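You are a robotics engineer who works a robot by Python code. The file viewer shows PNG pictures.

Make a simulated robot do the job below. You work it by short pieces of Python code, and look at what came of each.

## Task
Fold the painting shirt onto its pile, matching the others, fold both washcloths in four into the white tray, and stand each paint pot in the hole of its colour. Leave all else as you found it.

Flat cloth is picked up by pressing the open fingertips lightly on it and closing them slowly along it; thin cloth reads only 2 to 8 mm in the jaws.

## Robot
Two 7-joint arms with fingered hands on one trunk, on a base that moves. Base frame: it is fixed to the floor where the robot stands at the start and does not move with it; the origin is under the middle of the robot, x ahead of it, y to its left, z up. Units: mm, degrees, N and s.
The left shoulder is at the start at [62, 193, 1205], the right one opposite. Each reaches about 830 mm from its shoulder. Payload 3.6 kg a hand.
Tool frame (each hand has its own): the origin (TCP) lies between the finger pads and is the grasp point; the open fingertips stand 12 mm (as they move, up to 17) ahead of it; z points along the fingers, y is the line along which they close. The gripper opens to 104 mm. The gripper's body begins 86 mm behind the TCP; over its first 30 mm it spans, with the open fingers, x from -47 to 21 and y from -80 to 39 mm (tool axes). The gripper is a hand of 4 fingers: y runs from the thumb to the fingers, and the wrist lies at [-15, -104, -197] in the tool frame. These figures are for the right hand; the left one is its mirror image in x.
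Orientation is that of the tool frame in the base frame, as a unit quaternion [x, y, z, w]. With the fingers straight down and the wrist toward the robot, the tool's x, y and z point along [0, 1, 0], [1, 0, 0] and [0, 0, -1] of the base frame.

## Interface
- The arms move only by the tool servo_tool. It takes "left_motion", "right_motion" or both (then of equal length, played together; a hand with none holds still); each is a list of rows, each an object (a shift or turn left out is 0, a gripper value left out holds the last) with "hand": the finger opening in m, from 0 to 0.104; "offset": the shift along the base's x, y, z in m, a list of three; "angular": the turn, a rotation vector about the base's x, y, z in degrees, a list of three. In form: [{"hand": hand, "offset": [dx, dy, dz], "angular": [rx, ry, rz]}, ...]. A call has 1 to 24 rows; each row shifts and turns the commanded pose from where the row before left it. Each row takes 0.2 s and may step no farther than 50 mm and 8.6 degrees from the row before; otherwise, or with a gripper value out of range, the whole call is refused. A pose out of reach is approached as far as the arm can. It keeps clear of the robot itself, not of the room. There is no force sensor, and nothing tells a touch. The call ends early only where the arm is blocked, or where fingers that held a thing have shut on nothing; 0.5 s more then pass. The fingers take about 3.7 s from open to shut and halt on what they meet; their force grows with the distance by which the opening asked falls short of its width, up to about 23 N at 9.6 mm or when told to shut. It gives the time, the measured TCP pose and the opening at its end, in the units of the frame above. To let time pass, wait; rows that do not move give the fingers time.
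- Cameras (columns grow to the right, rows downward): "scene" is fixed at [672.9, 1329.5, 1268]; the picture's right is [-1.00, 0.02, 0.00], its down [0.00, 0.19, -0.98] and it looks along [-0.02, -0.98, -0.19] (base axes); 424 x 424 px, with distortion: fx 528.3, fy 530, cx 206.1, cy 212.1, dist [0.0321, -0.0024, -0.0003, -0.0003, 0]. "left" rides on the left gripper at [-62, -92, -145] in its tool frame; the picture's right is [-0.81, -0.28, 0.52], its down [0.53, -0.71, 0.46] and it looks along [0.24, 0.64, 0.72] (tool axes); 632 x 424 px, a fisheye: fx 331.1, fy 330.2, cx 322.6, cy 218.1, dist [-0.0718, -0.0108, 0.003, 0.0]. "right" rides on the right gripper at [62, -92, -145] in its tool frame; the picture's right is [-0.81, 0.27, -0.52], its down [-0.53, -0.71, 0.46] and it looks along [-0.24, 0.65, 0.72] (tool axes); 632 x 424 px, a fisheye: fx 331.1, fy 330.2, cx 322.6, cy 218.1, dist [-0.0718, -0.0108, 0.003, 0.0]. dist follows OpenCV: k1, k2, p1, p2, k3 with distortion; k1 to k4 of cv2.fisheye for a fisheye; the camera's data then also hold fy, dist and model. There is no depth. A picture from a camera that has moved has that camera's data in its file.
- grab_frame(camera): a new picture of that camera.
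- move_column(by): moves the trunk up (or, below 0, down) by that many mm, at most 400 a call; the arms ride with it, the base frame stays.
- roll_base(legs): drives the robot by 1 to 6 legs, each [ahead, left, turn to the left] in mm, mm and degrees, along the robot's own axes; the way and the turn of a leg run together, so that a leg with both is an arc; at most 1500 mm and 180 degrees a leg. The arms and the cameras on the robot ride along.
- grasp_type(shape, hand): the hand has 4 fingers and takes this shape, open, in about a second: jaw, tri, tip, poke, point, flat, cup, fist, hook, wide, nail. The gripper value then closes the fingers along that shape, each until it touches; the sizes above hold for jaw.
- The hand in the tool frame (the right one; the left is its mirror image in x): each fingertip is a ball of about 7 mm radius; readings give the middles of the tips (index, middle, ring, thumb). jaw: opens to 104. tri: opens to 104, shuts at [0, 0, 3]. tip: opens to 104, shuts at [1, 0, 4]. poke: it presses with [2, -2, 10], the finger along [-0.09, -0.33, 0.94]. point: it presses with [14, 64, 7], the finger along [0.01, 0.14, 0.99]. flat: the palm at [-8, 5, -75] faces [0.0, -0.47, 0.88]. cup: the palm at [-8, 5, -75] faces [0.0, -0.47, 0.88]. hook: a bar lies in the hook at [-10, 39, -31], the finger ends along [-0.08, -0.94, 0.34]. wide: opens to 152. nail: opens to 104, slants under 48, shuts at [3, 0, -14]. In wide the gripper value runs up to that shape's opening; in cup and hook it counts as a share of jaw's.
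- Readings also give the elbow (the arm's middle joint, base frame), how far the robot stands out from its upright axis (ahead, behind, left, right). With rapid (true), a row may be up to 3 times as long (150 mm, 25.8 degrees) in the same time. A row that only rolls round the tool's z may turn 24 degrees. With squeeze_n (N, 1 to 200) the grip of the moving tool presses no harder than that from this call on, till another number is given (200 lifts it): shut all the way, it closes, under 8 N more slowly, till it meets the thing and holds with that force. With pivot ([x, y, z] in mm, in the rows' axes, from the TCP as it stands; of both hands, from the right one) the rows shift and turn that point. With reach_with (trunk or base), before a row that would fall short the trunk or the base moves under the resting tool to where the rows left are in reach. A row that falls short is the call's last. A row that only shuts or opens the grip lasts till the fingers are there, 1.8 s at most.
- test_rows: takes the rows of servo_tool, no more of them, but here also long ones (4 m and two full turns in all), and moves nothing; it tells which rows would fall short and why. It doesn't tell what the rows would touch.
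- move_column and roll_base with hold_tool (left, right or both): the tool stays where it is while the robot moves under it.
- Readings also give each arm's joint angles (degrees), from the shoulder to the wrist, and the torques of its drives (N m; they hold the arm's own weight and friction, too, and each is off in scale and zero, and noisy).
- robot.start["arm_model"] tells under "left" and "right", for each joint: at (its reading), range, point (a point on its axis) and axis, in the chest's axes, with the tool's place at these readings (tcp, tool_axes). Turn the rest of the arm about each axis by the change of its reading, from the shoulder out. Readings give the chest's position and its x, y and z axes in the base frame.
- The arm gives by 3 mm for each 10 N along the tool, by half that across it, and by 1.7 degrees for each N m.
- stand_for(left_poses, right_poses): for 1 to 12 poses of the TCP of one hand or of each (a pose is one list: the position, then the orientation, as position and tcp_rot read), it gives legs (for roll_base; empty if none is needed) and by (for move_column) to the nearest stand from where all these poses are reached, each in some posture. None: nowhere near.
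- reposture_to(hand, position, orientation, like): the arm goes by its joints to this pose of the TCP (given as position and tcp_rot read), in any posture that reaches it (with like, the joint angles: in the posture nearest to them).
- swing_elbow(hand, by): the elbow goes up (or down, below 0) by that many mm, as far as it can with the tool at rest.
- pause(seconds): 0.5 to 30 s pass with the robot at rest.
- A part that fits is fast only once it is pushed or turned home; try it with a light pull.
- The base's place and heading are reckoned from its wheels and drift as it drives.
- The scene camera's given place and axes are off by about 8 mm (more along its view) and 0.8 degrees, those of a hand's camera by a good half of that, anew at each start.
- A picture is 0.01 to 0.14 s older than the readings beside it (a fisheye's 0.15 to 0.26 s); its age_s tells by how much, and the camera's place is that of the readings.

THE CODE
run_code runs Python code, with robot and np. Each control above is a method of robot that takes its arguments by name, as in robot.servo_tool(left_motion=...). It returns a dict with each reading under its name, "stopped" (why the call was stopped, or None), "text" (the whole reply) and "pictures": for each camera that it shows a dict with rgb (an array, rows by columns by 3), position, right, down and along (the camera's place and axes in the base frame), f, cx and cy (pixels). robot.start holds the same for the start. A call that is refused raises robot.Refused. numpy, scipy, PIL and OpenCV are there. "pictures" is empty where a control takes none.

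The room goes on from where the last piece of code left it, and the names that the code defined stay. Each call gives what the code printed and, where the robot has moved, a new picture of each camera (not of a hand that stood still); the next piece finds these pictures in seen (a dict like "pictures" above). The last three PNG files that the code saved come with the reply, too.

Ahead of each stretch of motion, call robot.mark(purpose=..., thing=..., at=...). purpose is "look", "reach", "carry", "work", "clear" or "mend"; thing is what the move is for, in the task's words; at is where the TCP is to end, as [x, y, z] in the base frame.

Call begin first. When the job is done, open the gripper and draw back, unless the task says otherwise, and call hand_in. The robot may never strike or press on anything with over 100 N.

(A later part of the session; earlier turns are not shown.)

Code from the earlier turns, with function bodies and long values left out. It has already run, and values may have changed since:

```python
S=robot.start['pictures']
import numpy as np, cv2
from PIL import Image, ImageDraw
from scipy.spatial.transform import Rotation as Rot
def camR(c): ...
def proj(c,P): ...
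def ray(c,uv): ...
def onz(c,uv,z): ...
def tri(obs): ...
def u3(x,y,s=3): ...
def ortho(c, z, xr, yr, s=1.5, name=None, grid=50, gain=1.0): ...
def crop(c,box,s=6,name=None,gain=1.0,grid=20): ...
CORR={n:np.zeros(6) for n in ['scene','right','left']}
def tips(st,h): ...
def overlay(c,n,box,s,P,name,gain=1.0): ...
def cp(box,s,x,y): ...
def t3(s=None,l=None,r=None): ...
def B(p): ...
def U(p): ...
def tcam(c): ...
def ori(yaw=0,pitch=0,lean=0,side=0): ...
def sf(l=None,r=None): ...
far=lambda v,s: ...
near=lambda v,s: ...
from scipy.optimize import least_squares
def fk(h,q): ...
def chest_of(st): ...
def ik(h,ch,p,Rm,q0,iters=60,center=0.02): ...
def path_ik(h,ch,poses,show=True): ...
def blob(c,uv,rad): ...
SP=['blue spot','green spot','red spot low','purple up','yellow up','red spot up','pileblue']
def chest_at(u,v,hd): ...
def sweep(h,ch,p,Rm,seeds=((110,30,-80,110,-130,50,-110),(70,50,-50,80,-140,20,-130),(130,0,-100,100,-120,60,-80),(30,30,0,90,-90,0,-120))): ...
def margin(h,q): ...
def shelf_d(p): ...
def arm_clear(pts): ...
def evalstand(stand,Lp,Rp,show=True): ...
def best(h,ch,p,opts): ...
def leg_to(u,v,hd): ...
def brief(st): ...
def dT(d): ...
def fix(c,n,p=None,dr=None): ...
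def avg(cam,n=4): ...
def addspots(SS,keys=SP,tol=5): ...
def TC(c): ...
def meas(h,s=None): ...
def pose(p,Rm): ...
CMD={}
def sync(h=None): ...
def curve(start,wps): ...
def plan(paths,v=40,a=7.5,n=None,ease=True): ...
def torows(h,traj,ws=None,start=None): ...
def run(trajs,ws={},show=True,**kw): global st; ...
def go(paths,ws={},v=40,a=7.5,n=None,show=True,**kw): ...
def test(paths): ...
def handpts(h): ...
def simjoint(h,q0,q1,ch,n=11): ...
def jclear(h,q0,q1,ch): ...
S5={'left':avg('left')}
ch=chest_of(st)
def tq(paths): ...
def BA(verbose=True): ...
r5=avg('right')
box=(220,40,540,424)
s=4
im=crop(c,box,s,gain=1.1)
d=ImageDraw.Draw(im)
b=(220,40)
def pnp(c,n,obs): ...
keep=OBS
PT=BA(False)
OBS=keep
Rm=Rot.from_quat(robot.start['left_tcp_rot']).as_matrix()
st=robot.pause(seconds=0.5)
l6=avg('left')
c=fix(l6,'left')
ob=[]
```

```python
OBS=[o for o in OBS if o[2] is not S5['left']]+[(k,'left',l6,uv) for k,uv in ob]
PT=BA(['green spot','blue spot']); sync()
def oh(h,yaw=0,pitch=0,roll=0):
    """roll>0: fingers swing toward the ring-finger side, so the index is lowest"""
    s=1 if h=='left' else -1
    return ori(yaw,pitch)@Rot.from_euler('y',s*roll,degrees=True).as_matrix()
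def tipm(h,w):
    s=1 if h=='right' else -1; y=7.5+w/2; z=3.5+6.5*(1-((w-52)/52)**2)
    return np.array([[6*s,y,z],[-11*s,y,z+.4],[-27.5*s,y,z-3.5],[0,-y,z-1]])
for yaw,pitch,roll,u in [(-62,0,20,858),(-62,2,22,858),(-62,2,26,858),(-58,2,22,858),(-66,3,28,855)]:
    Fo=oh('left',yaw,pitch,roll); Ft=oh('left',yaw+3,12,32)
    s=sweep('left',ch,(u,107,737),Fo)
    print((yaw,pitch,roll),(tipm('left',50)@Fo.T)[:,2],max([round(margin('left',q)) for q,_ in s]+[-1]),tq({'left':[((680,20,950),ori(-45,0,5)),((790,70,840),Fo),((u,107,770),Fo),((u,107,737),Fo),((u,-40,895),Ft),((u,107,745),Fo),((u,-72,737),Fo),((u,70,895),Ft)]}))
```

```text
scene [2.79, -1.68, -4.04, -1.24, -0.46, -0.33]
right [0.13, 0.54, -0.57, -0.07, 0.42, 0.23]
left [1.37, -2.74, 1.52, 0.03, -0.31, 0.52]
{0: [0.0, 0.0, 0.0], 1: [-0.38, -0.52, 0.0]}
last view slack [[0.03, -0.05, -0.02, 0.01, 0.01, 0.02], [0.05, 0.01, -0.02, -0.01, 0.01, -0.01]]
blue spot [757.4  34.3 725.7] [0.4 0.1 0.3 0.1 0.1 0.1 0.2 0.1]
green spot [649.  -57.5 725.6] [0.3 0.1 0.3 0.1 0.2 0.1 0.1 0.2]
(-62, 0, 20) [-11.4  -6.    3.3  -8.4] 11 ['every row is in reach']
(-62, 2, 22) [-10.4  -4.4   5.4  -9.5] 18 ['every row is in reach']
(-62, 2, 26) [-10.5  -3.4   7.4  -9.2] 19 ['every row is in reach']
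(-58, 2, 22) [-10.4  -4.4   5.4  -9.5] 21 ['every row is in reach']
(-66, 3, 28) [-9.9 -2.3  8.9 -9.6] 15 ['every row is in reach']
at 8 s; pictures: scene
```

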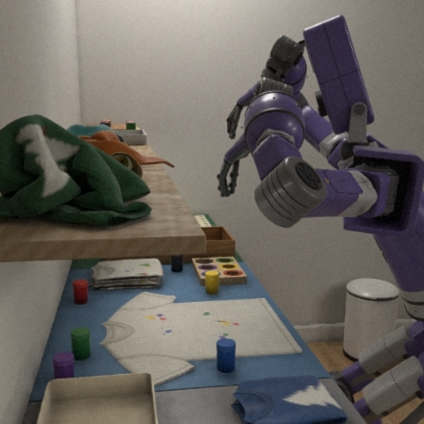

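```python
FARo=oh('left',-62,3,21); NEo=oh('right',68,1,0)
paths={'left':[((680,20,950),ori(-48,0,5)),((800,75,835),FARo),((858,105,760),FARo)],
       'right':[((492,-130,1060),oh('right',15,0,-8)),((492,10,880),oh('right',52,0,-5)),((496,105,760),NEo)]}
print(tq(paths))
robot.mark(purpose="reach",thing="painting shirt",at=pose((858,105,760),FARo)[:3])
go(paths,{'left':50,'right':50},v=44,a=8)
st=robot.pause(seconds=0.5); brief(st)
```

```text
['every row is in reach']
left err [-0.3 -0.4  0.4] 0.5 deg
right err [-0.1  0.1  0.2] 0.4 deg
t 11.1 stopped None base [186.  37.] -21.9 chest [ 248.   14. 1097.]
left tcp [858.2 105.1 760.4] w 48.8 q [ 117.   65. -108.   97. -124.   26. -172.] elb [ 579.  381. 1059.] tq [12.55, 1.72, 6.57, 0.54]
     tips [[-6.0, 32.9, 4.2], [10.9, 32.4, 3.7], [27.0, 31.3, 0.2], [-0.2, -33.2, 3.7]]
right tcp [496.3 105.6 760.2] w 49.0 q [  98.    8.  -97.  120. -133.   59. -153.] elb [ 449. -288.  950.] tq [9.29, -2.44, 7.34, 2.31]
     tips [[6.1, 31.8, 3.9], [-10.6, 32.3, 3.3], [-26.9, 33.1, 0.3], [0.3, -31.5, 3.0]]
NOTE ["left joints allow a turn about the tool's z of: [0.0, -30.0]", "right joints allow a turn about the tool's z of: [100.0, -20.0]"]
t 11.6 stopped None base [186.  37.] -21.9 chest [ 248.   14. 1097.]
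left tcp [857.7 105.2 760.1] w 48.8 q [ 117.   65. -107.   97. -125.   26. -172.] elb [ 579.  381. 1059.] tq [11.91, 2.03, 7.36, 0.44]
     tips [[-6.0, 32.9, 4.2], [10.9, 32.4, 3.7], [27.0, 31.3, 0.2], [-0.2, -33.2, 3.7]]
right tcp [496.2 105.4 760.5] w 49.0 q [  98.    8.  -97.  120. -133.   59. -153.] elb [ 447. -289.  950.] tq [10.12, -2.16, 7.46, 2.19]
     tips [[6.1, 31.8, 3.9], [-10.6, 32.3, 3.3], [-26.9, 33.1, 0.3], [0.3, -31.5, 3.0]]
at 12 s; pictures: scene, right, left
```

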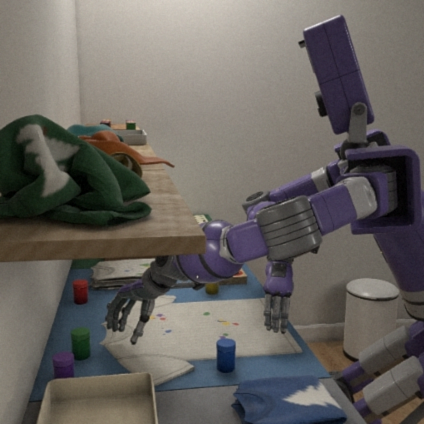

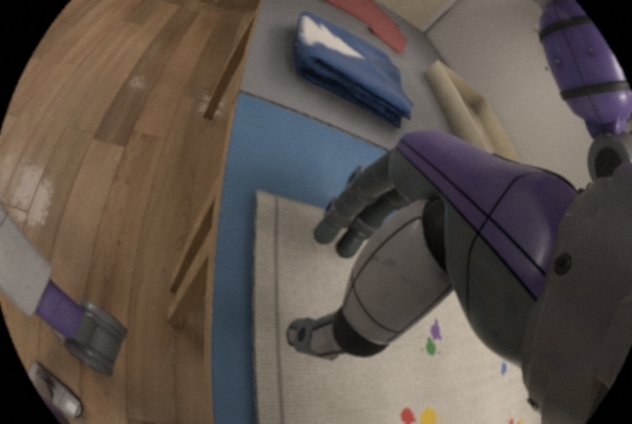

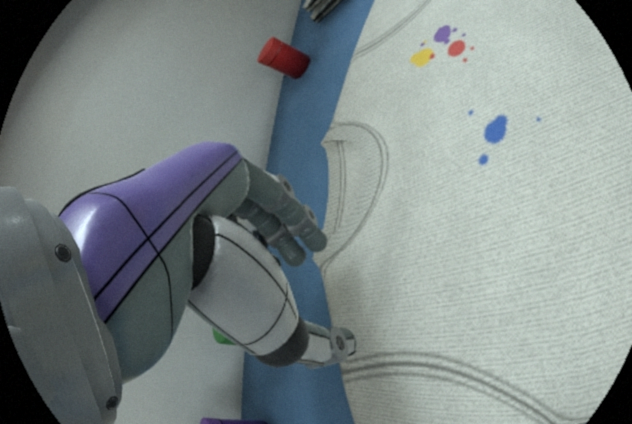

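```python
S7={k:avg(k) for k in ('left','right')}
addspots({'left':S7['left']},['blue spot','purple up','yellow up','red spot up'],6)
addspots({'right':S7['right']},['blue spot','red spot low'],6)
OBS.append(('green low','right',S7['right'],np.array([431.3,346.3])))
OBS.append(('hemL','right',S7['right'],np.array([256.5,190.])))
OBS.append(('tablecorner','right',S7['right'],np.array([240.3,91.5])))
PT=BA(SP+['hemL','green low','tablecorner'])
for h in ('left','right'):
    p,r=meas(h); print(h,p+np.array(st[h+'_fingertips'])@r.T)
crop(S7['right'],(200,70,460,424),4,'a.png',gain=1.3);
```

```text
left blue spot [-0.7 -0.7]; left purple up [0.9 2. ]; left yellow up [-0.2 -0.5]; left red spot up [-2.  -1.5]; miss right blue spot; miss right red spot low; scene [3.27, -1.65, -3.73, -1.23, -0.5, -0.32]
right [0.9, 0.5, 1.38, -0.0, 0.35, 0.2]
left [1.81, -3.43, 2.03, 0.03, -0.34, 0.46]
{0: [0.0, 0.0, 0.0], 1: [-0.29, 0.78, -0.02]}
last view slack [[-0.09, 0.01, -0.13, 0.01, -0.01, -0.02], [-0.02, -0.12, 0.29, 0.03, -0.02, 0.0]]
blue spot [757.8  34.3 726. ] [0.4 0.3 0.2 0.2 0.  0.2 0.2 0.2 0.2]
green low [624.1  72.  726. ] [0.5 0.3 0.3 0.6]
green spot [649.7 -57.5 725.9] [0.3 0.3 0.2 0.2 0.2 0.2 0.3 0.3]
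hemL [470.9 181.4 725.4] [0.2 0.6 0.2 0.4]
pileblue [ 851.9 -349.3  757.2] [0.2 0.4 0.2 0.3 0.2 0.5 0.1]
purple up [772.2 -65.8 724.6] [1.  0.4 0.1 0.5 0.3 0.1 0.2 0.1 1.2]
red spot low [587.3  16.7 725.8] [0.3 0.3 0.2 0.2 0.2 0.2 0.2 0.3]
red spot up [765.5 -42.8 726.5] [0.4 0.2 0.4 0.1 0.  0.3 0.3 0.3 0.8]
tablecorner [447.6 290.7 721.2] [0.3 0.7 0.6 0.3]
yellow up [795.2 -54.5 725.8] [0.1 0.3 0.2 0.3 0.3 0.2 0.3 0.2 0.3]
left [[869.4  74.7 756. ]
 [882.8  82.7 762.5]
 [894.2  90.6 771.5]
 [843.2 135.6 754.6]]
right [[502.6 138.  757.1]
 [518.2 132.1 757.8]
 [533.6 126.6 760.9]
 [483.9  77.3 757. ]]
at 12 s; pictures: a.png
```

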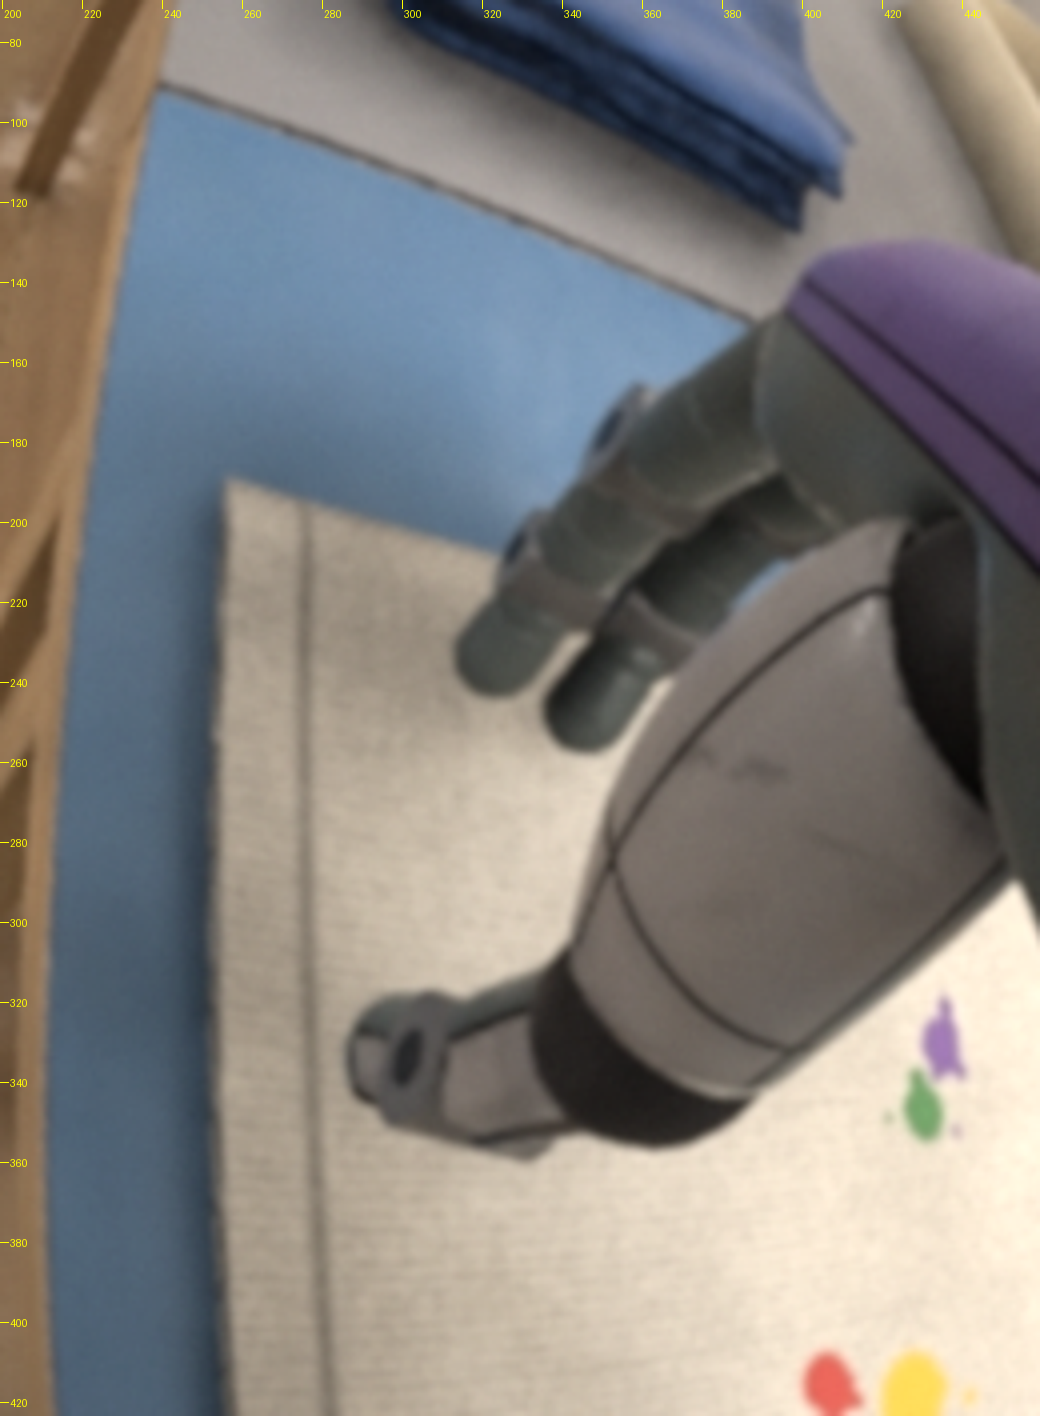

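```python
FARo=oh('left',-62,2,21)
robot.mark(purpose="reach",thing="painting shirt",at=pose((858,105,735),FARo)[:3])
go({'left':[((858,105,735),FARo)],'right':[((496,105,734),NEo)]},v=9)
for h in ('left','right'):
    p,r=meas(h); print(h,p+np.array(st[h+'_fingertips'])@r.T)
```

```text
left err [-0.2  0.4  0.5] 0.6 deg
right err [0.1 1.2 0.7] 0.4 deg
t 12.8 stopped None base [186.  37.] -21.9 chest [ 248.   14. 1096.]
left tcp [857.9 104.7 735.5] w 48.8 q [ 118.   63. -113.   94. -129.   23. -167.] elb [ 588.  371. 1057.] tq [11.97, 1.91, 7.15, 0.29]
     tips [[-6.0, 32.9, 4.2], [10.9, 32.4, 3.7], [27.0, 31.3, 0.2], [-0.2, -33.2, 3.7]]
right tcp [496.2 105.4 734.7] w 49.0 q [  96.    8.  -99.  118. -136.   57. -154.] elb [ 441. -288.  937.] tq [9.43, -2.31, 6.75, 2.09]
     tips [[6.1, 31.8, 3.9], [-10.6, 32.3, 3.3], [-26.9, 33.1, 0.3], [0.3, -31.5, 3.0]]
NOTE ["left joints allow a turn about the tool's z of: [0.0, -30.0]", "right joints allow a turn about the tool's z of: [80.0, -20.0]"]
left [[869.7  74.2 730.9]
 [883.1  82.2 737.4]
 [894.5  89.9 746.4]
 [843.4 135.2 730.5]]
right [[502.6 138.  731.3]
 [518.2 132.1 732. ]
 [533.6 126.6 735.1]
 [483.9  77.3 731.2]]
at 13 s; pictures: scene, right, left
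```

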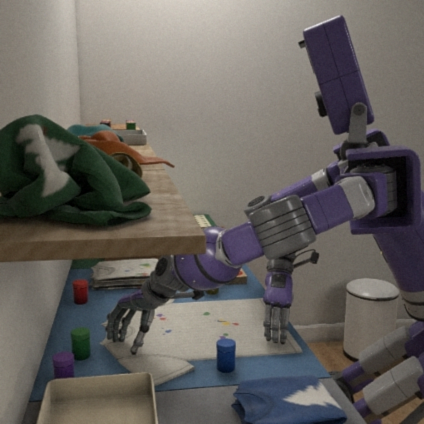

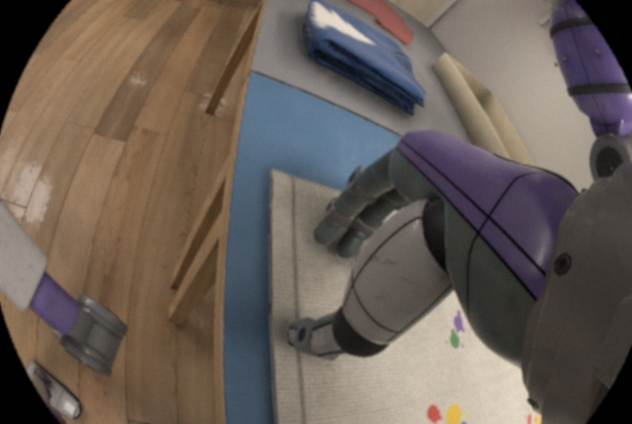

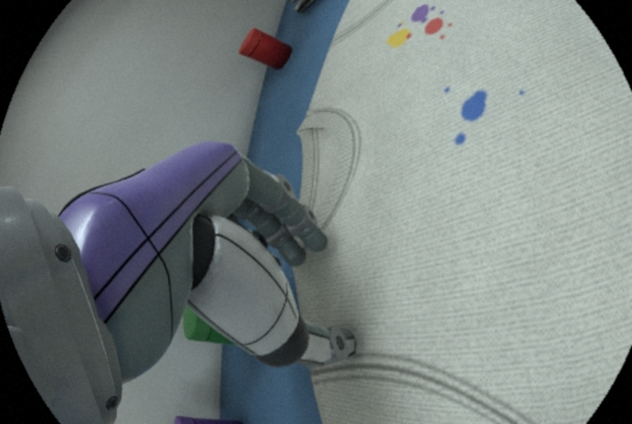

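```python
go({'left':[((858,105,732),FARo)],'right':[((496,105,731),NEo)]},n=1)
def tipz():
    for h in ('left','right'):
        p,r=meas(h); print(h,(p+np.array(st[h+'_fingertips'])@r.T)[:,2],st[h+'_joint torques'])
tipz()
```

```text
left err [-0.5  0.6  1.9] 0.5 deg
right err [0.2 1.6 2.9] 0.4 deg
t 13.6 stopped None base [186.  37.] -21.9 chest [ 247.   14. 1096.]
left tcp [857.6 104.9 733.9] w 48.6 q [ 118.   62. -113.   94. -128.   23. -168.] elb [ 589.  370. 1057.] tq [11.18, 1.28, 5.55, -0.33]
     tips [[-6.0, 32.9, 4.2], [10.9, 32.4, 3.7], [27.0, 31.3, 0.2], [-0.2, -33.2, 3.7]]
right tcp [496.3 105.8 733.9] w 49.0 q [  96.    8. -100.  118. -136.   57. -154.] elb [ 442. -287.  937.] tq [9.17, -2.18, 4.84, 1.17]
     tips [[6.1, 31.8, 3.9], [-10.6, 32.3, 3.3], [-26.9, 33.1, 0.3], [0.3, -31.5, 3.0]]
NOTE ["left joints allow a turn about the tool's z of: [0.0, -30.0]", "right joints allow a turn about the tool's z of: [100.0, -20.0]"]
left [729.2 735.7 744.7 729. ] [11.18, 1.28, 5.55, -0.33, 0.0, -0.34, -0.03]
right [730.5 731.2 734.3 730.4] [9.17, -2.18, 4.84, 1.17, 0.02, 0.11, -0.22]
at 14 s; pictures: scene
```

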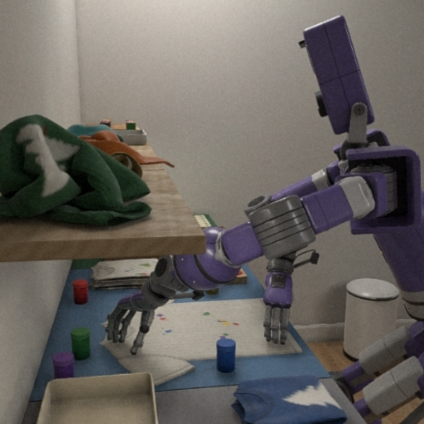

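```python
def pinch(moves,w0=49,step=5,wend=14,squeeze=None):
    ws=list(np.arange(w0-step,wend-1,-step))+[0]; tr={}
    for h,d in moves.items():
        p,r=CMD[h]; d=np.array(d,float)
        tr[h]=[(p+d*min(1,(w0-max(w,wend-step))/(w0-4)),r) for w in ws]+[(p+d,r)]*2
    ws=ws+[0,0]
    return run(tr,{h:ws for h in moves},**({} if squeeze is None else {'squeeze_n':squeeze}))
robot.mark(purpose="work",thing="painting shirt",at=pose((852,84,732),FARo)[:3])
pinch({'left':(-5,-21,0),'right':(6,-21,0)}); tipz()
```

```text
left err [-0.7 -0.4  1.6] 0.5 deg
right err [0.8 1.3 2. ] 0.4 deg
t 16.0 stopped None base [186.  37.] -21.9 chest [ 247.   14. 1096.]
left tcp [852.4  82.9 733.6] w 5.7 q [ 116.   60. -111.   95. -132.   25. -163.] elb [ 594.  360. 1051.] tq [11.54, 1.51, 6.06, 0.03]
     tips [[-4.1, 12.7, 4.8], [9.1, 4.8, 2.8], [27.2, 6.3, 0.1], [0.1, -0.3, -0.5]]
right tcp [502.9  84.4 733. ] w 8.0 q [  97.   12. -100.  119. -134.   54. -156.] elb [ 435. -307.  943.] tq [9.52, -1.46, 5.54, 1.74]
     tips [[7.7, 11.1, 4.7], [-11.0, 11.0, 3.8], [-26.6, 8.4, 1.2], [2.2, -3.4, -0.4]]
NOTE ["left joints allow a turn about the tool's z of: [0.0, -20.0]", "right joints allow a turn about the tool's z of: [110.0, -10.0]"]
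left [728.2 734.4 743.4 734.1] [11.54, 1.51, 6.06, 0.03, -0.01, -0.36, -0.04]
right [728.5 729.5 732.1 733.3] [9.52, -1.46, 5.54, 1.74, -0.08, 0.01, -0.2]
at 16 s; pictures: scene, right, left
```

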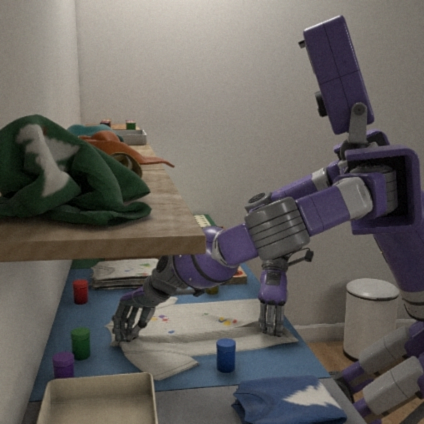

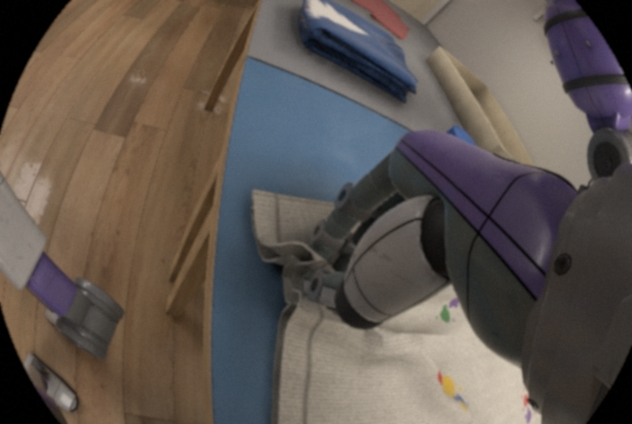

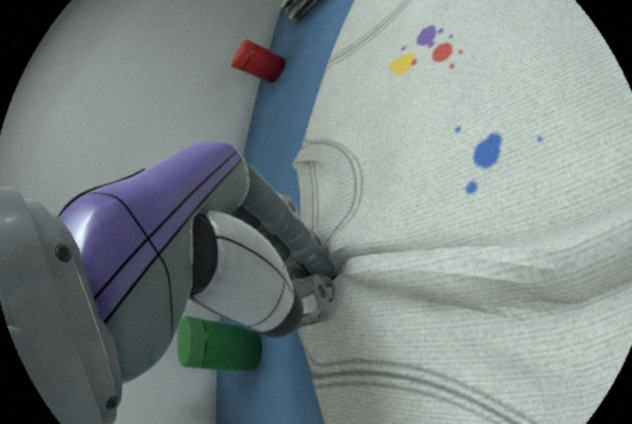

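```python
FARt=oh('left',-62,10,30); NEt=oh('right',56,0,-14)
paths={'left':[((853,58,785),oh('left',-62,4,24)),((855,-42,900),FARt)],'right':[((503,58,783),oh('right',65,1,-3)),((503,-42,897),NEt)]}
print(tq(paths))
robot.mark(purpose="work",thing="painting shirt",at=pose((855,-42,900),FARt)[:3])
go(paths,v=26)
crop(avg('scene'),(60,220,340,400),5,'a.png',gain=1.4);
```

```text
['every row is in reach']
left err [ -0.8  26.7 -22.1] 1.7 deg
right err [  0.5  26.9 -22. ] 3.0 deg
t 18.7 stopped stopped in row 9 (left hand): the held thing left the tool; the commanded pose is now the measured one base [186.  37.] -21.9 chest [ 248.   14. 1095.]
left tcp [854.3 -16.  877.9] w 0.0 q [ 126.   54. -102.  106. -138.   46. -152.] elb [ 616.  326. 1089.] tq [14.25, -0.36, 7.83, -0.26]
     tips [[-5.8, 7.2, 5.0], [11.8, 4.3, 3.5], [27.4, 2.7, -0.3], [0.0, -3.3, 1.9]]
right tcp [503.7 -15.9 875. ] w 5.9 q [ 111.   32.  -82.  131.  -99.   59. -158.] elb [ 392. -404. 1029.] tq [11.56, -0.58, 7.51, 0.05]
     tips [[5.0, 11.3, 4.4], [-11.0, 11.0, 3.8], [-27.1, 5.3, 0.8], [1.3, -4.3, 1.1]]
NOTE ["left joints allow a turn about the tool's z of: [10.0, -350.0]", "right joints allow a turn about the tool's z of: [360.0, 0.0]", 'stopped in row 9 (left hand): the held thing left the tool; the commanded pose is now the measured one']
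Traceback (most recent call last):
  File "code34", line 6, in <module>
    go(paths,v=26)
    ~~^^^^^^^^^^^^
RuntimeError: stopped: stopped in row 9 (left hand): the held thing left the tool; the commanded pose is now the measured one
at 19 s; pictures: scene, right, left
```

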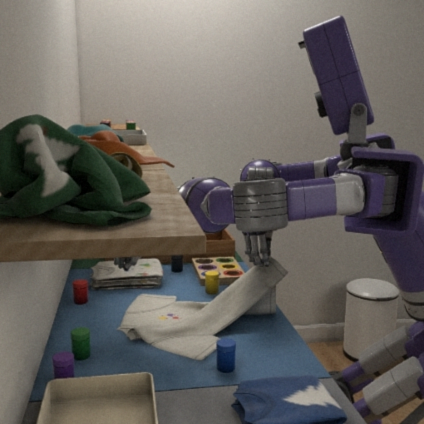

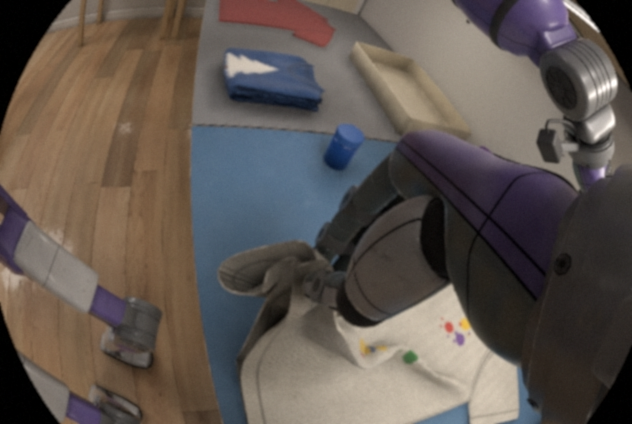

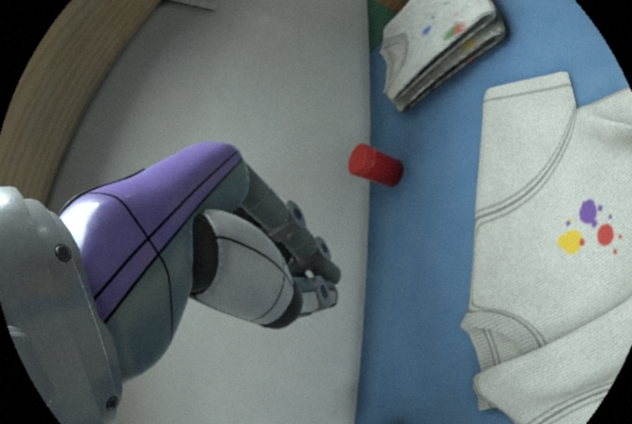

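```python
st=robot.pause(seconds=0.5)
def look(names=('scene','left','right'),n=4):
    return {k:avg(k,n) for k in names}
V=look()
crop(V['scene'],(60,220,340,400),5,'a.png',gain=1.4);
ortho(TC(V['left']),728,(560,1040),(-300,300),2,'b.png');
ortho(TC(V['right']),728,(420,1000),(-300,320),1.8,'c.png',gain=1.3);
```

```text
at 20 s; pictures: scene, a.png, b.png, c.png
```

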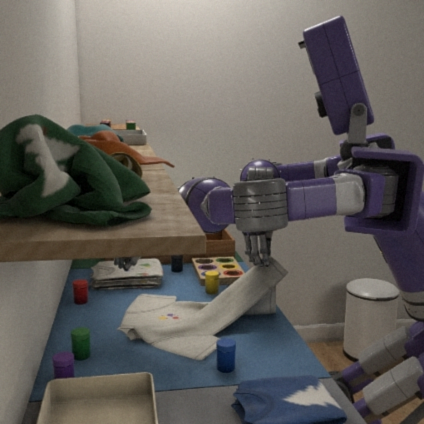

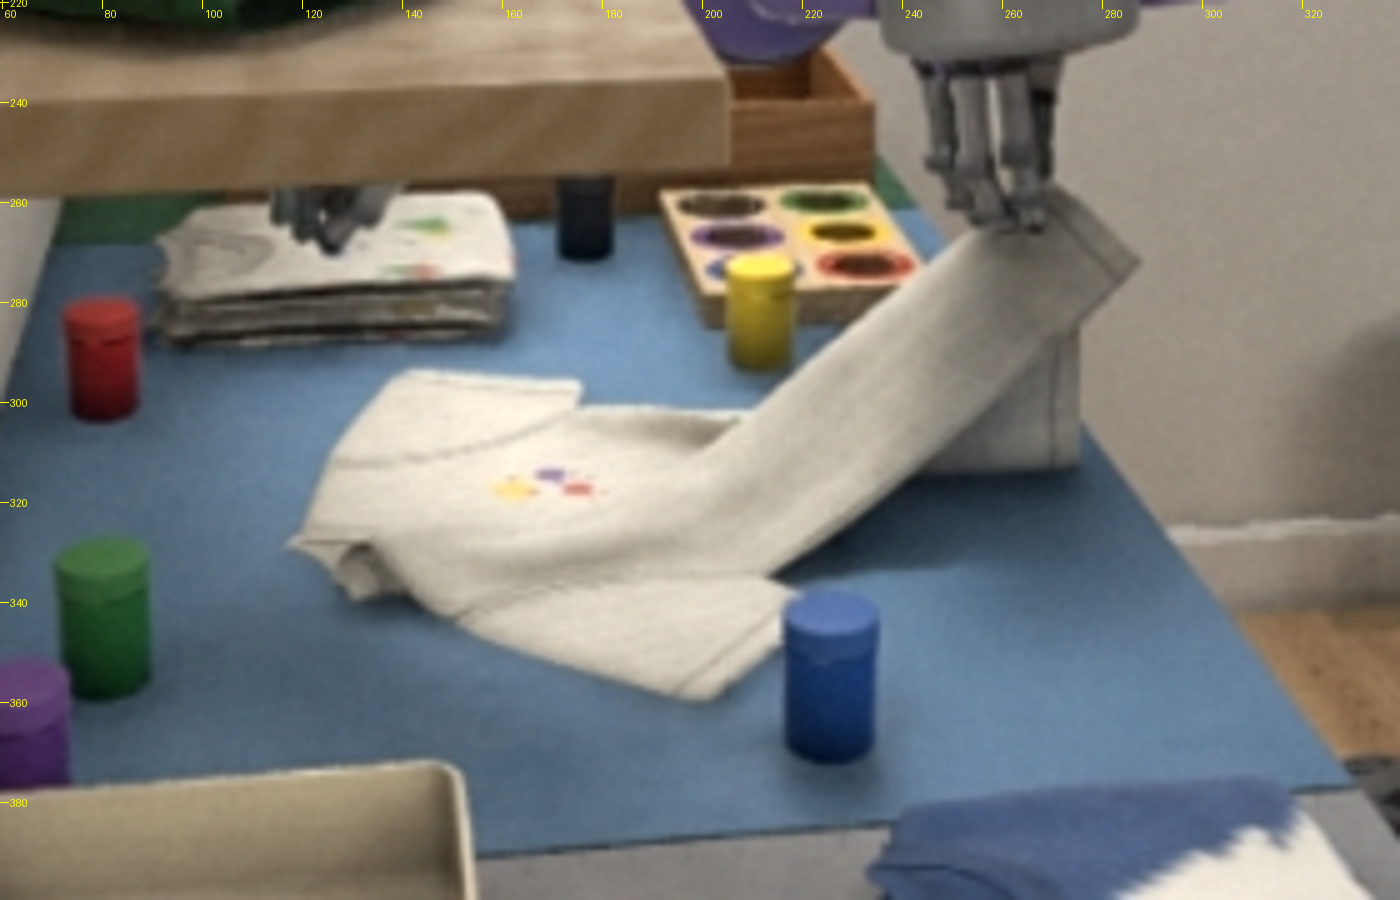

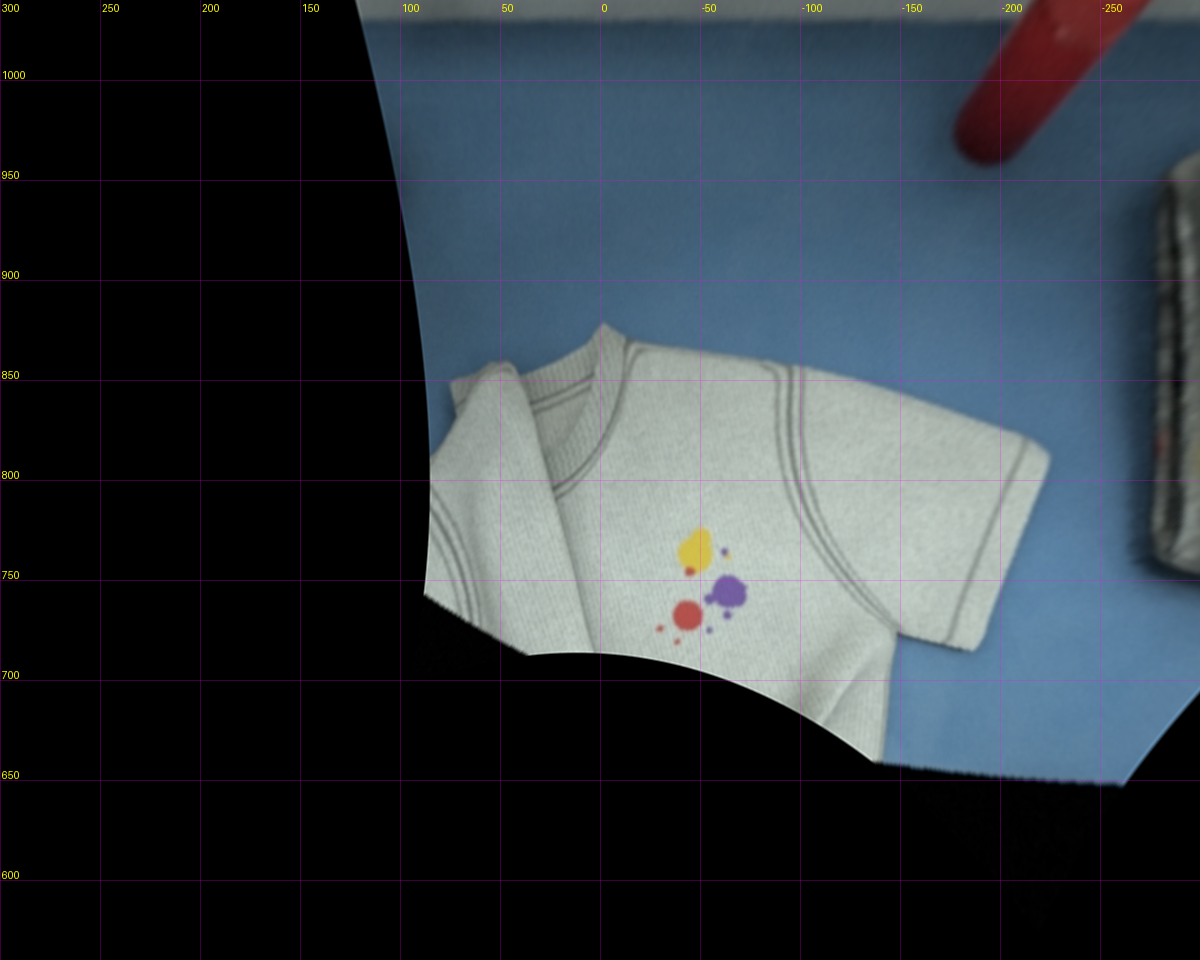

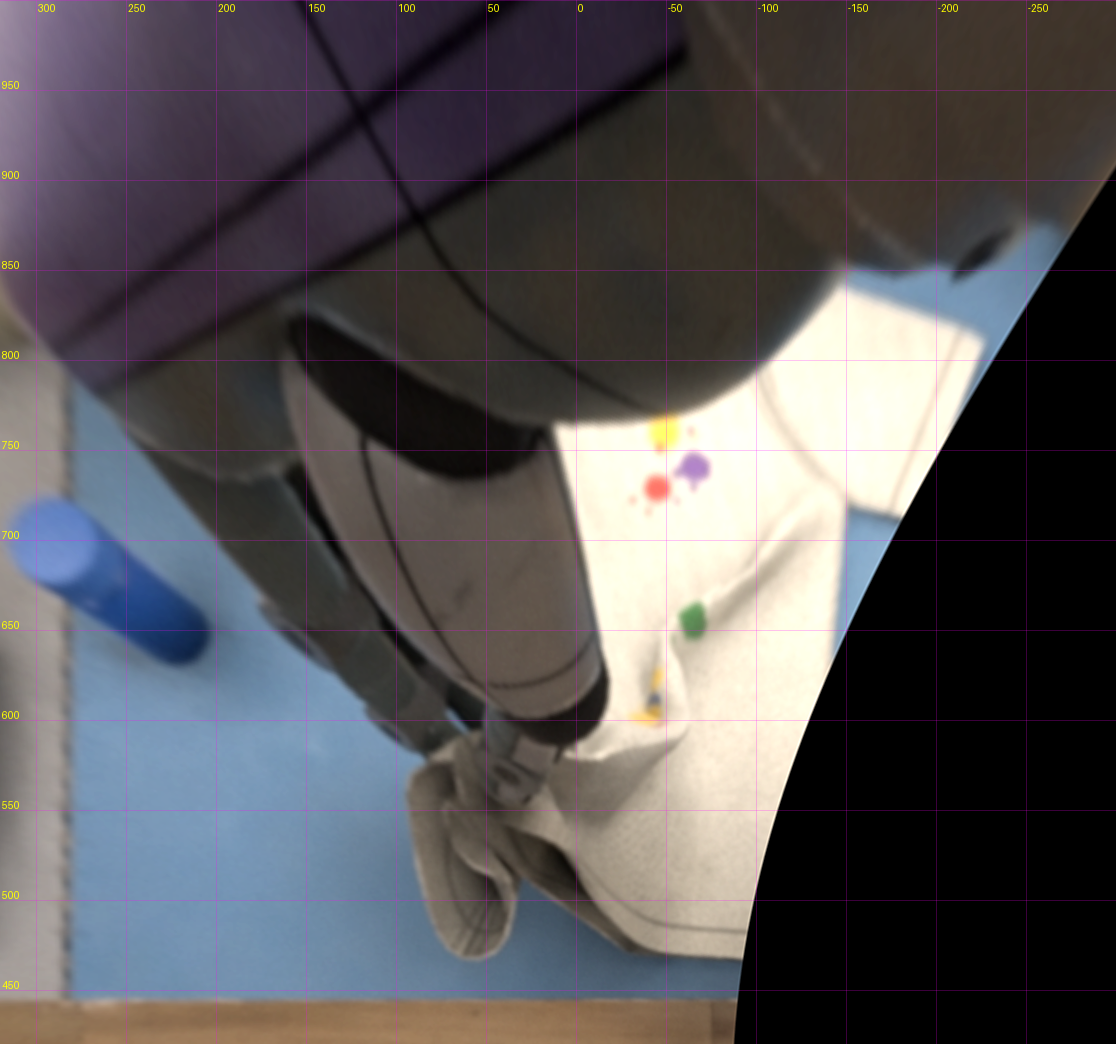

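```python
sync(); ch=chest_of(st)
for yaw,pitch,roll,u in [(-55,0,5,855),(-50,0,5,855),(-45,0,4,855),(-45,0,0,855),(-40,0,0,855),(-55,0,5,835),(-50,0,0,835)]:
    s=sweep('left',ch,(u,100,733),oh('left',yaw,pitch,roll)); print(yaw,pitch,roll,u,max([round(margin('left',q)) for q,_ in s]+[-1]),len(s))
LH=oh('left',-40,0,4)
paths={'left':[((800,90,810),LH)],'right':[((500,88,744),NEo)]}
print(tq(paths))
robot.mark(purpose="mend",thing="painting shirt",at=pose((800,90,810),LH)[:3])
go(paths,{'left':50},v=28,a=6)
st=robot.pause(seconds=0.5); V=look()
crop(V['scene'],(60,220,340,400),5,'a.png',gain=1.4);
ortho(TC(V['left']),728,(560,1040),(-300,300),2,'b.png');
```

```text
-55 0 5 855 -1 0
-50 0 5 855 -1 0
-45 0 4 855 13 11
-45 0 0 855 -1 0
-40 0 0 855 15 15
-55 0 5 835 -1 0
-50 0 0 835 -1 0
['every row is in reach']
left err [ 0.4  0.5 -0.2] 0.3 deg
right err [-0.   0.4  0.8] 0.2 deg
t 21.6 stopped None base [186.  37.] -21.9 chest [ 248.   14. 1095.]
left tcp [800.5  89.7 809.8] w 49.2 q [ 121.   69. -102.  110. -119.   46. -146.] elb [ 568.  396. 1073.] tq [11.6, 0.21, 7.62, 0.54]
     tips [[-6.3, 32.5, 4.1], [11.2, 31.9, 4.4], [28.9, 31.9, -0.5], [0.8, -33.0, 2.6]]
right tcp [500.1  87.6 744.8] w 5.9 q [  98.   11.  -98.  120. -133.   57. -156.] elb [ 438. -305.  945.] tq [9.8, -2.03, 7.29, 2.46]
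     tips [[5.6, 12.2, 3.6], [-11.0, 11.0, 3.8], [-27.1, 5.3, 0.8], [1.3, -4.3, 1.1]]
NOTE ["left joints allow a turn about the tool's z of: [10.0, -330.0]", "right joints allow a turn about the tool's z of: [80.0, -10.0]"]
at 26 s; pictures: scene, right, left, a.png, b.png
```

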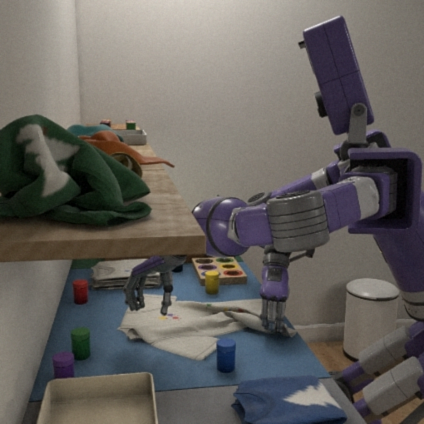

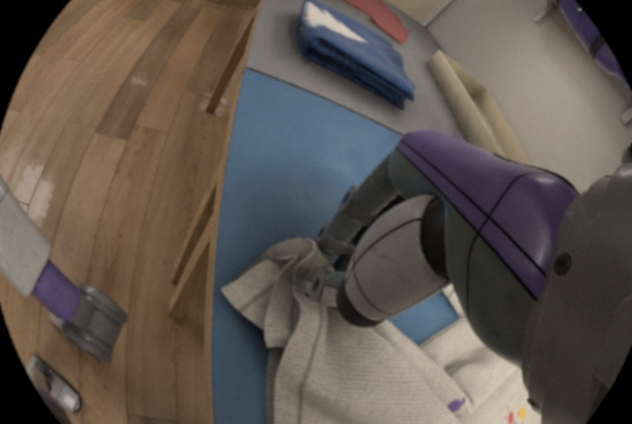

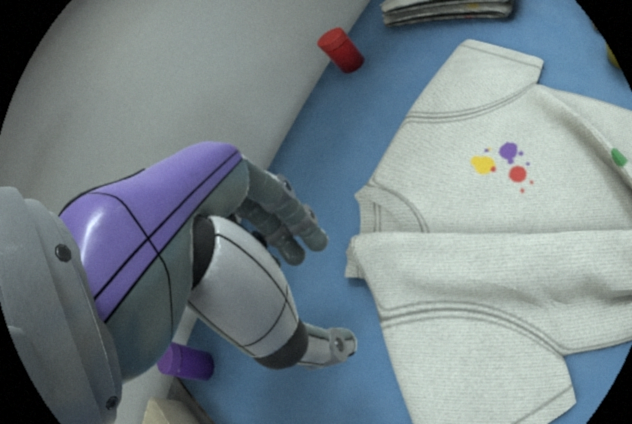

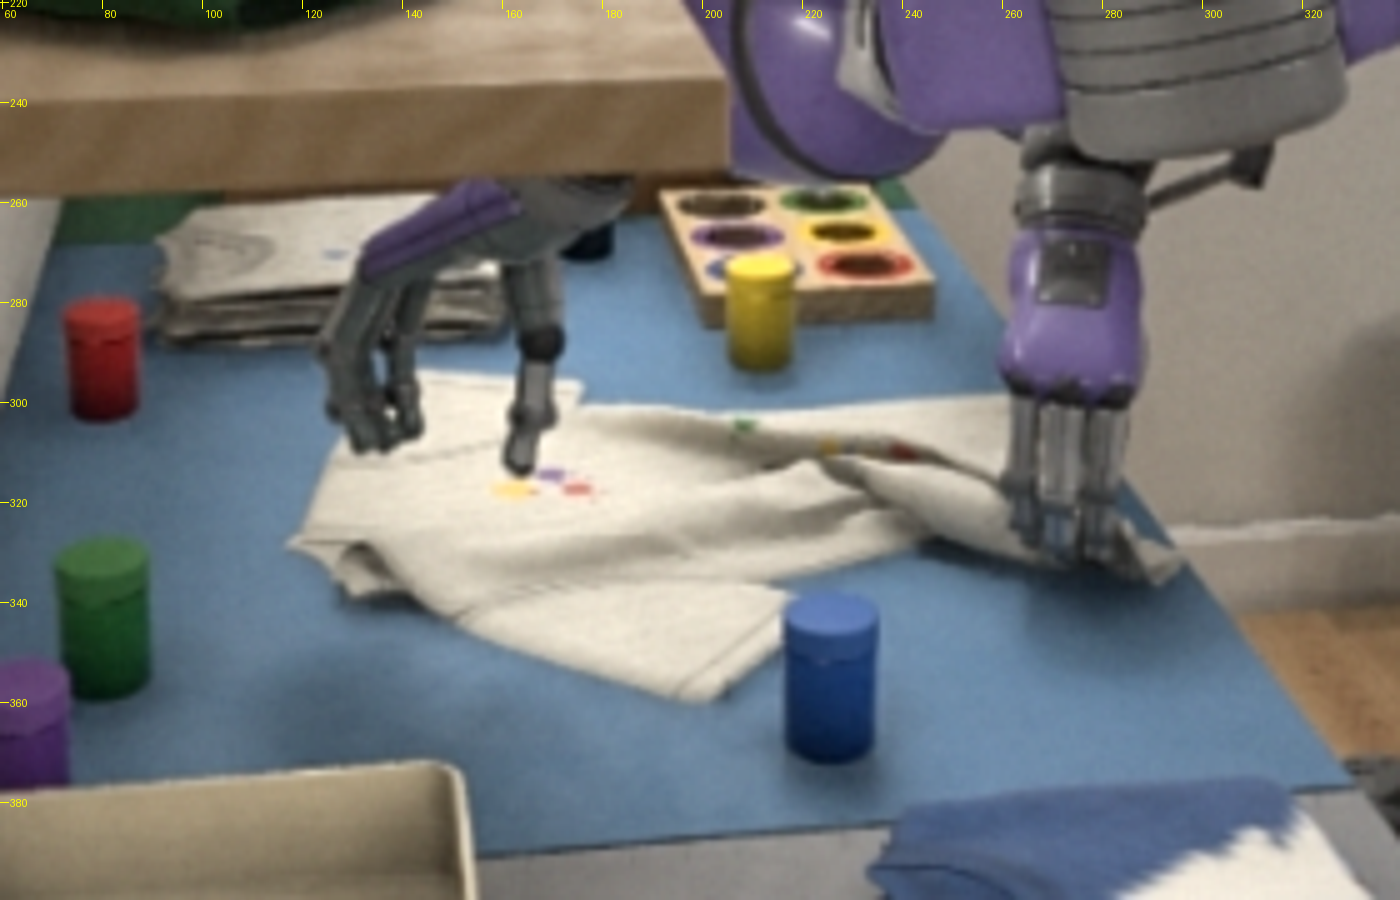

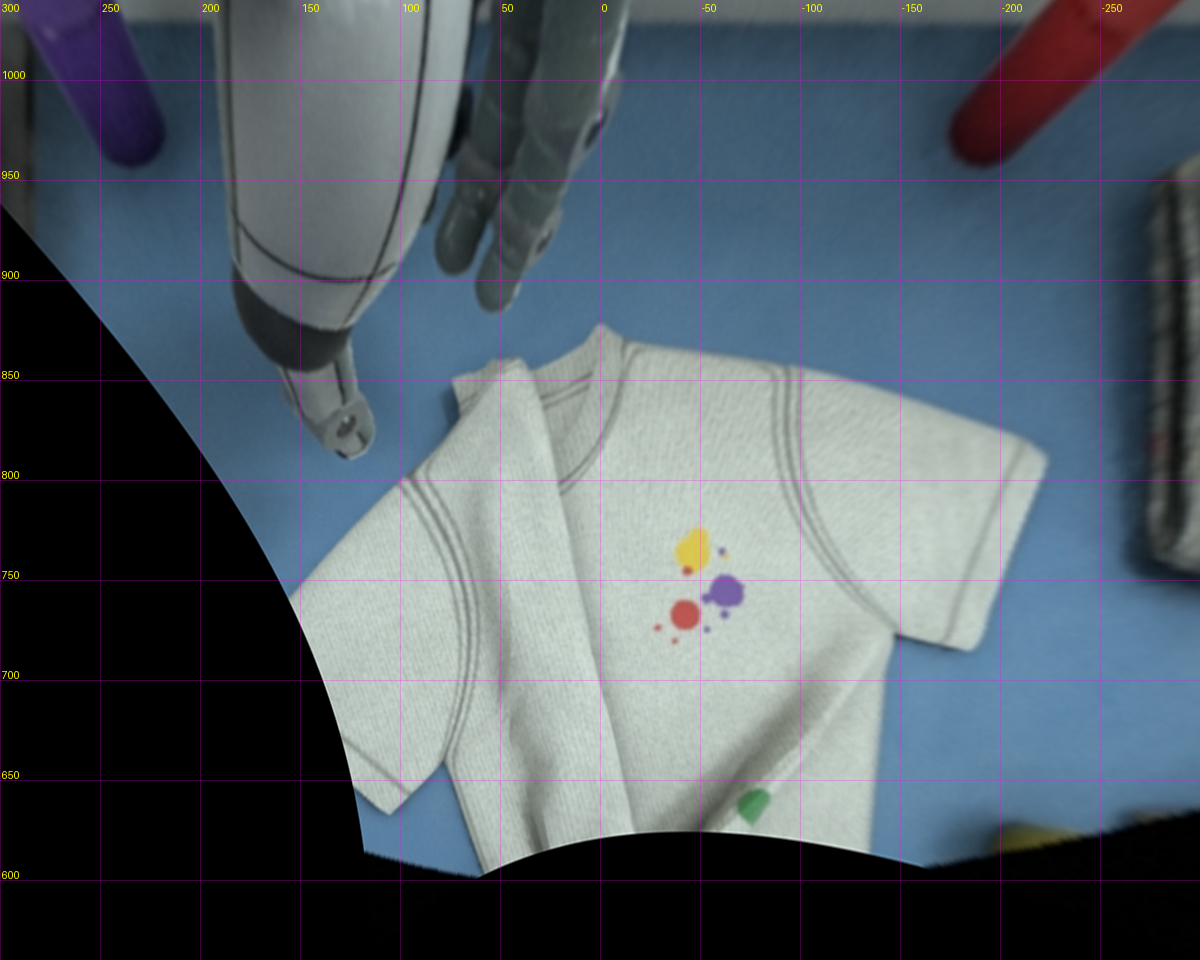

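```python
o1=oh('left',-24,0,2); o2=oh('left',-40,0,5)
p1={'left':[((757,116,755),o1),((755,118,732.5),o1)]}
print(tq({'left':p1['left']+[((845,194,732.5),o2)]}))
robot.mark(purpose="mend",thing="painting shirt",at=pose((845,194,733),o2)[:3])
go(p1,{'left':36},v=22,a=6); tipz()
```

```text
['every row is in reach']
left err [ 0.3 -0.2  1.2] 0.2 deg
t 27.2 stopped None base [186.  37.] -21.9 chest [ 248.   14. 1095.]
left tcp [755.4 117.1 733.7] w 34.8 q [ 111.   72. -106.  118. -146.   49. -112.] elb [ 555.  408. 1049.] tq [8.19, 2.59, 5.72, 1.68]
     tips [[-5.5, 25.3, 4.0], [10.9, 24.4, 3.8], [27.9, 26.2, 0.2], [-0.4, -25.9, 3.5]]
right tcp [499.8  87.5 744.3] w 5.9 q [  98.   11.  -98.  120. -133.   56. -156.] elb [ 438. -306.  944.] tq [10.13, -2.73, 7.06, 2.24]
     tips [[5.6, 12.2, 3.6], [-11.0, 11.0, 3.8], [-27.1, 5.3, 0.8], [1.3, -4.3, 1.1]]
NOTE ["left joints allow a turn about the tool's z of: [30.0, -320.0]"]
left [729.6 730.4 734.6 730.1] [8.19, 2.59, 5.72, 1.68, -0.08, -0.19, -0.05]
right [740.9 740.7 743.5 743.1] [10.13, -2.73, 7.06, 2.24, -0.27, -0.47, -0.17]
at 27 s; pictures: scene, left
```

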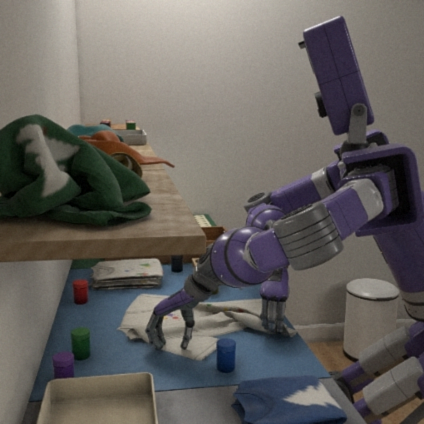

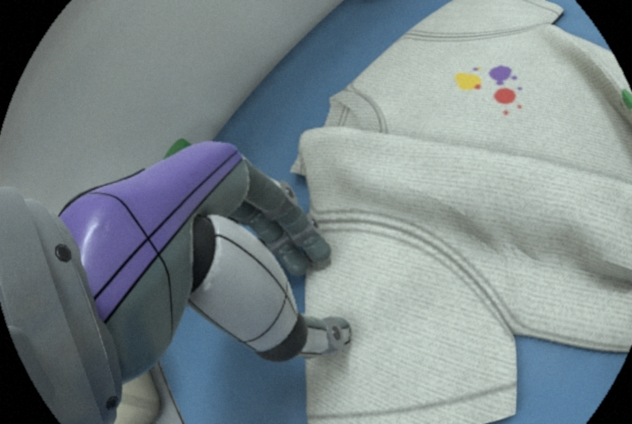

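```python
go({'left':[((845,194,732),o2)],'right':[((500,92,744),NEo)]},v=20); tipz()
st=robot.pause(seconds=0.5); V=look()
crop(V['scene'],(60,220,340,400),5,'a.png',gain=1.4);
ortho(TC(V['left']),727,(560,1040),(-300,300),2,'b.png');
```

```text
left err [ 0.4 -0.6  1.5] 0.1 deg
right err [0.  0.1 0.7] 0.3 deg
t 29.1 stopped None base [186.  37.] -21.9 chest [ 248.   14. 1095.]
left tcp [845.5 192.7 733.5] w 36.9 q [ 117.   72. -110.   92. -104.   27. -171.] elb [ 554.  410. 1060.] tq [9.51, 1.71, 6.46, -0.68]
     tips [[-5.5, 24.2, 3.9], [10.4, 24.5, 4.0], [27.6, 22.2, 0.7], [-1.1, -25.0, 2.2]]
right tcp [500.1  91.3 744.7] w 5.9 q [  98.   10.  -98.  120. -133.   57. -155.] elb [ 439. -302.  944.] tq [9.77, -2.3, 6.96, 2.48]
     tips [[5.6, 12.2, 3.6], [-11.0, 11.0, 3.8], [-27.1, 5.3, 0.8], [1.3, -4.3, 1.1]]
NOTE ["left joints allow a turn about the tool's z of: [0.0, 0.0]", "right joints allow a turn about the tool's z of: [80.0, -10.0]"]
left [729.1 730.4 735.1 731.2] [9.51, 1.71, 6.46, -0.68, 0.02, -0.47, -0.09]
right [741.3 741.1 743.9 743.5] [9.77, -2.3, 6.96, 2.48, -0.06, -0.42, -0.12]
at 30 s; pictures: scene, right, left, a.png, b.png
```

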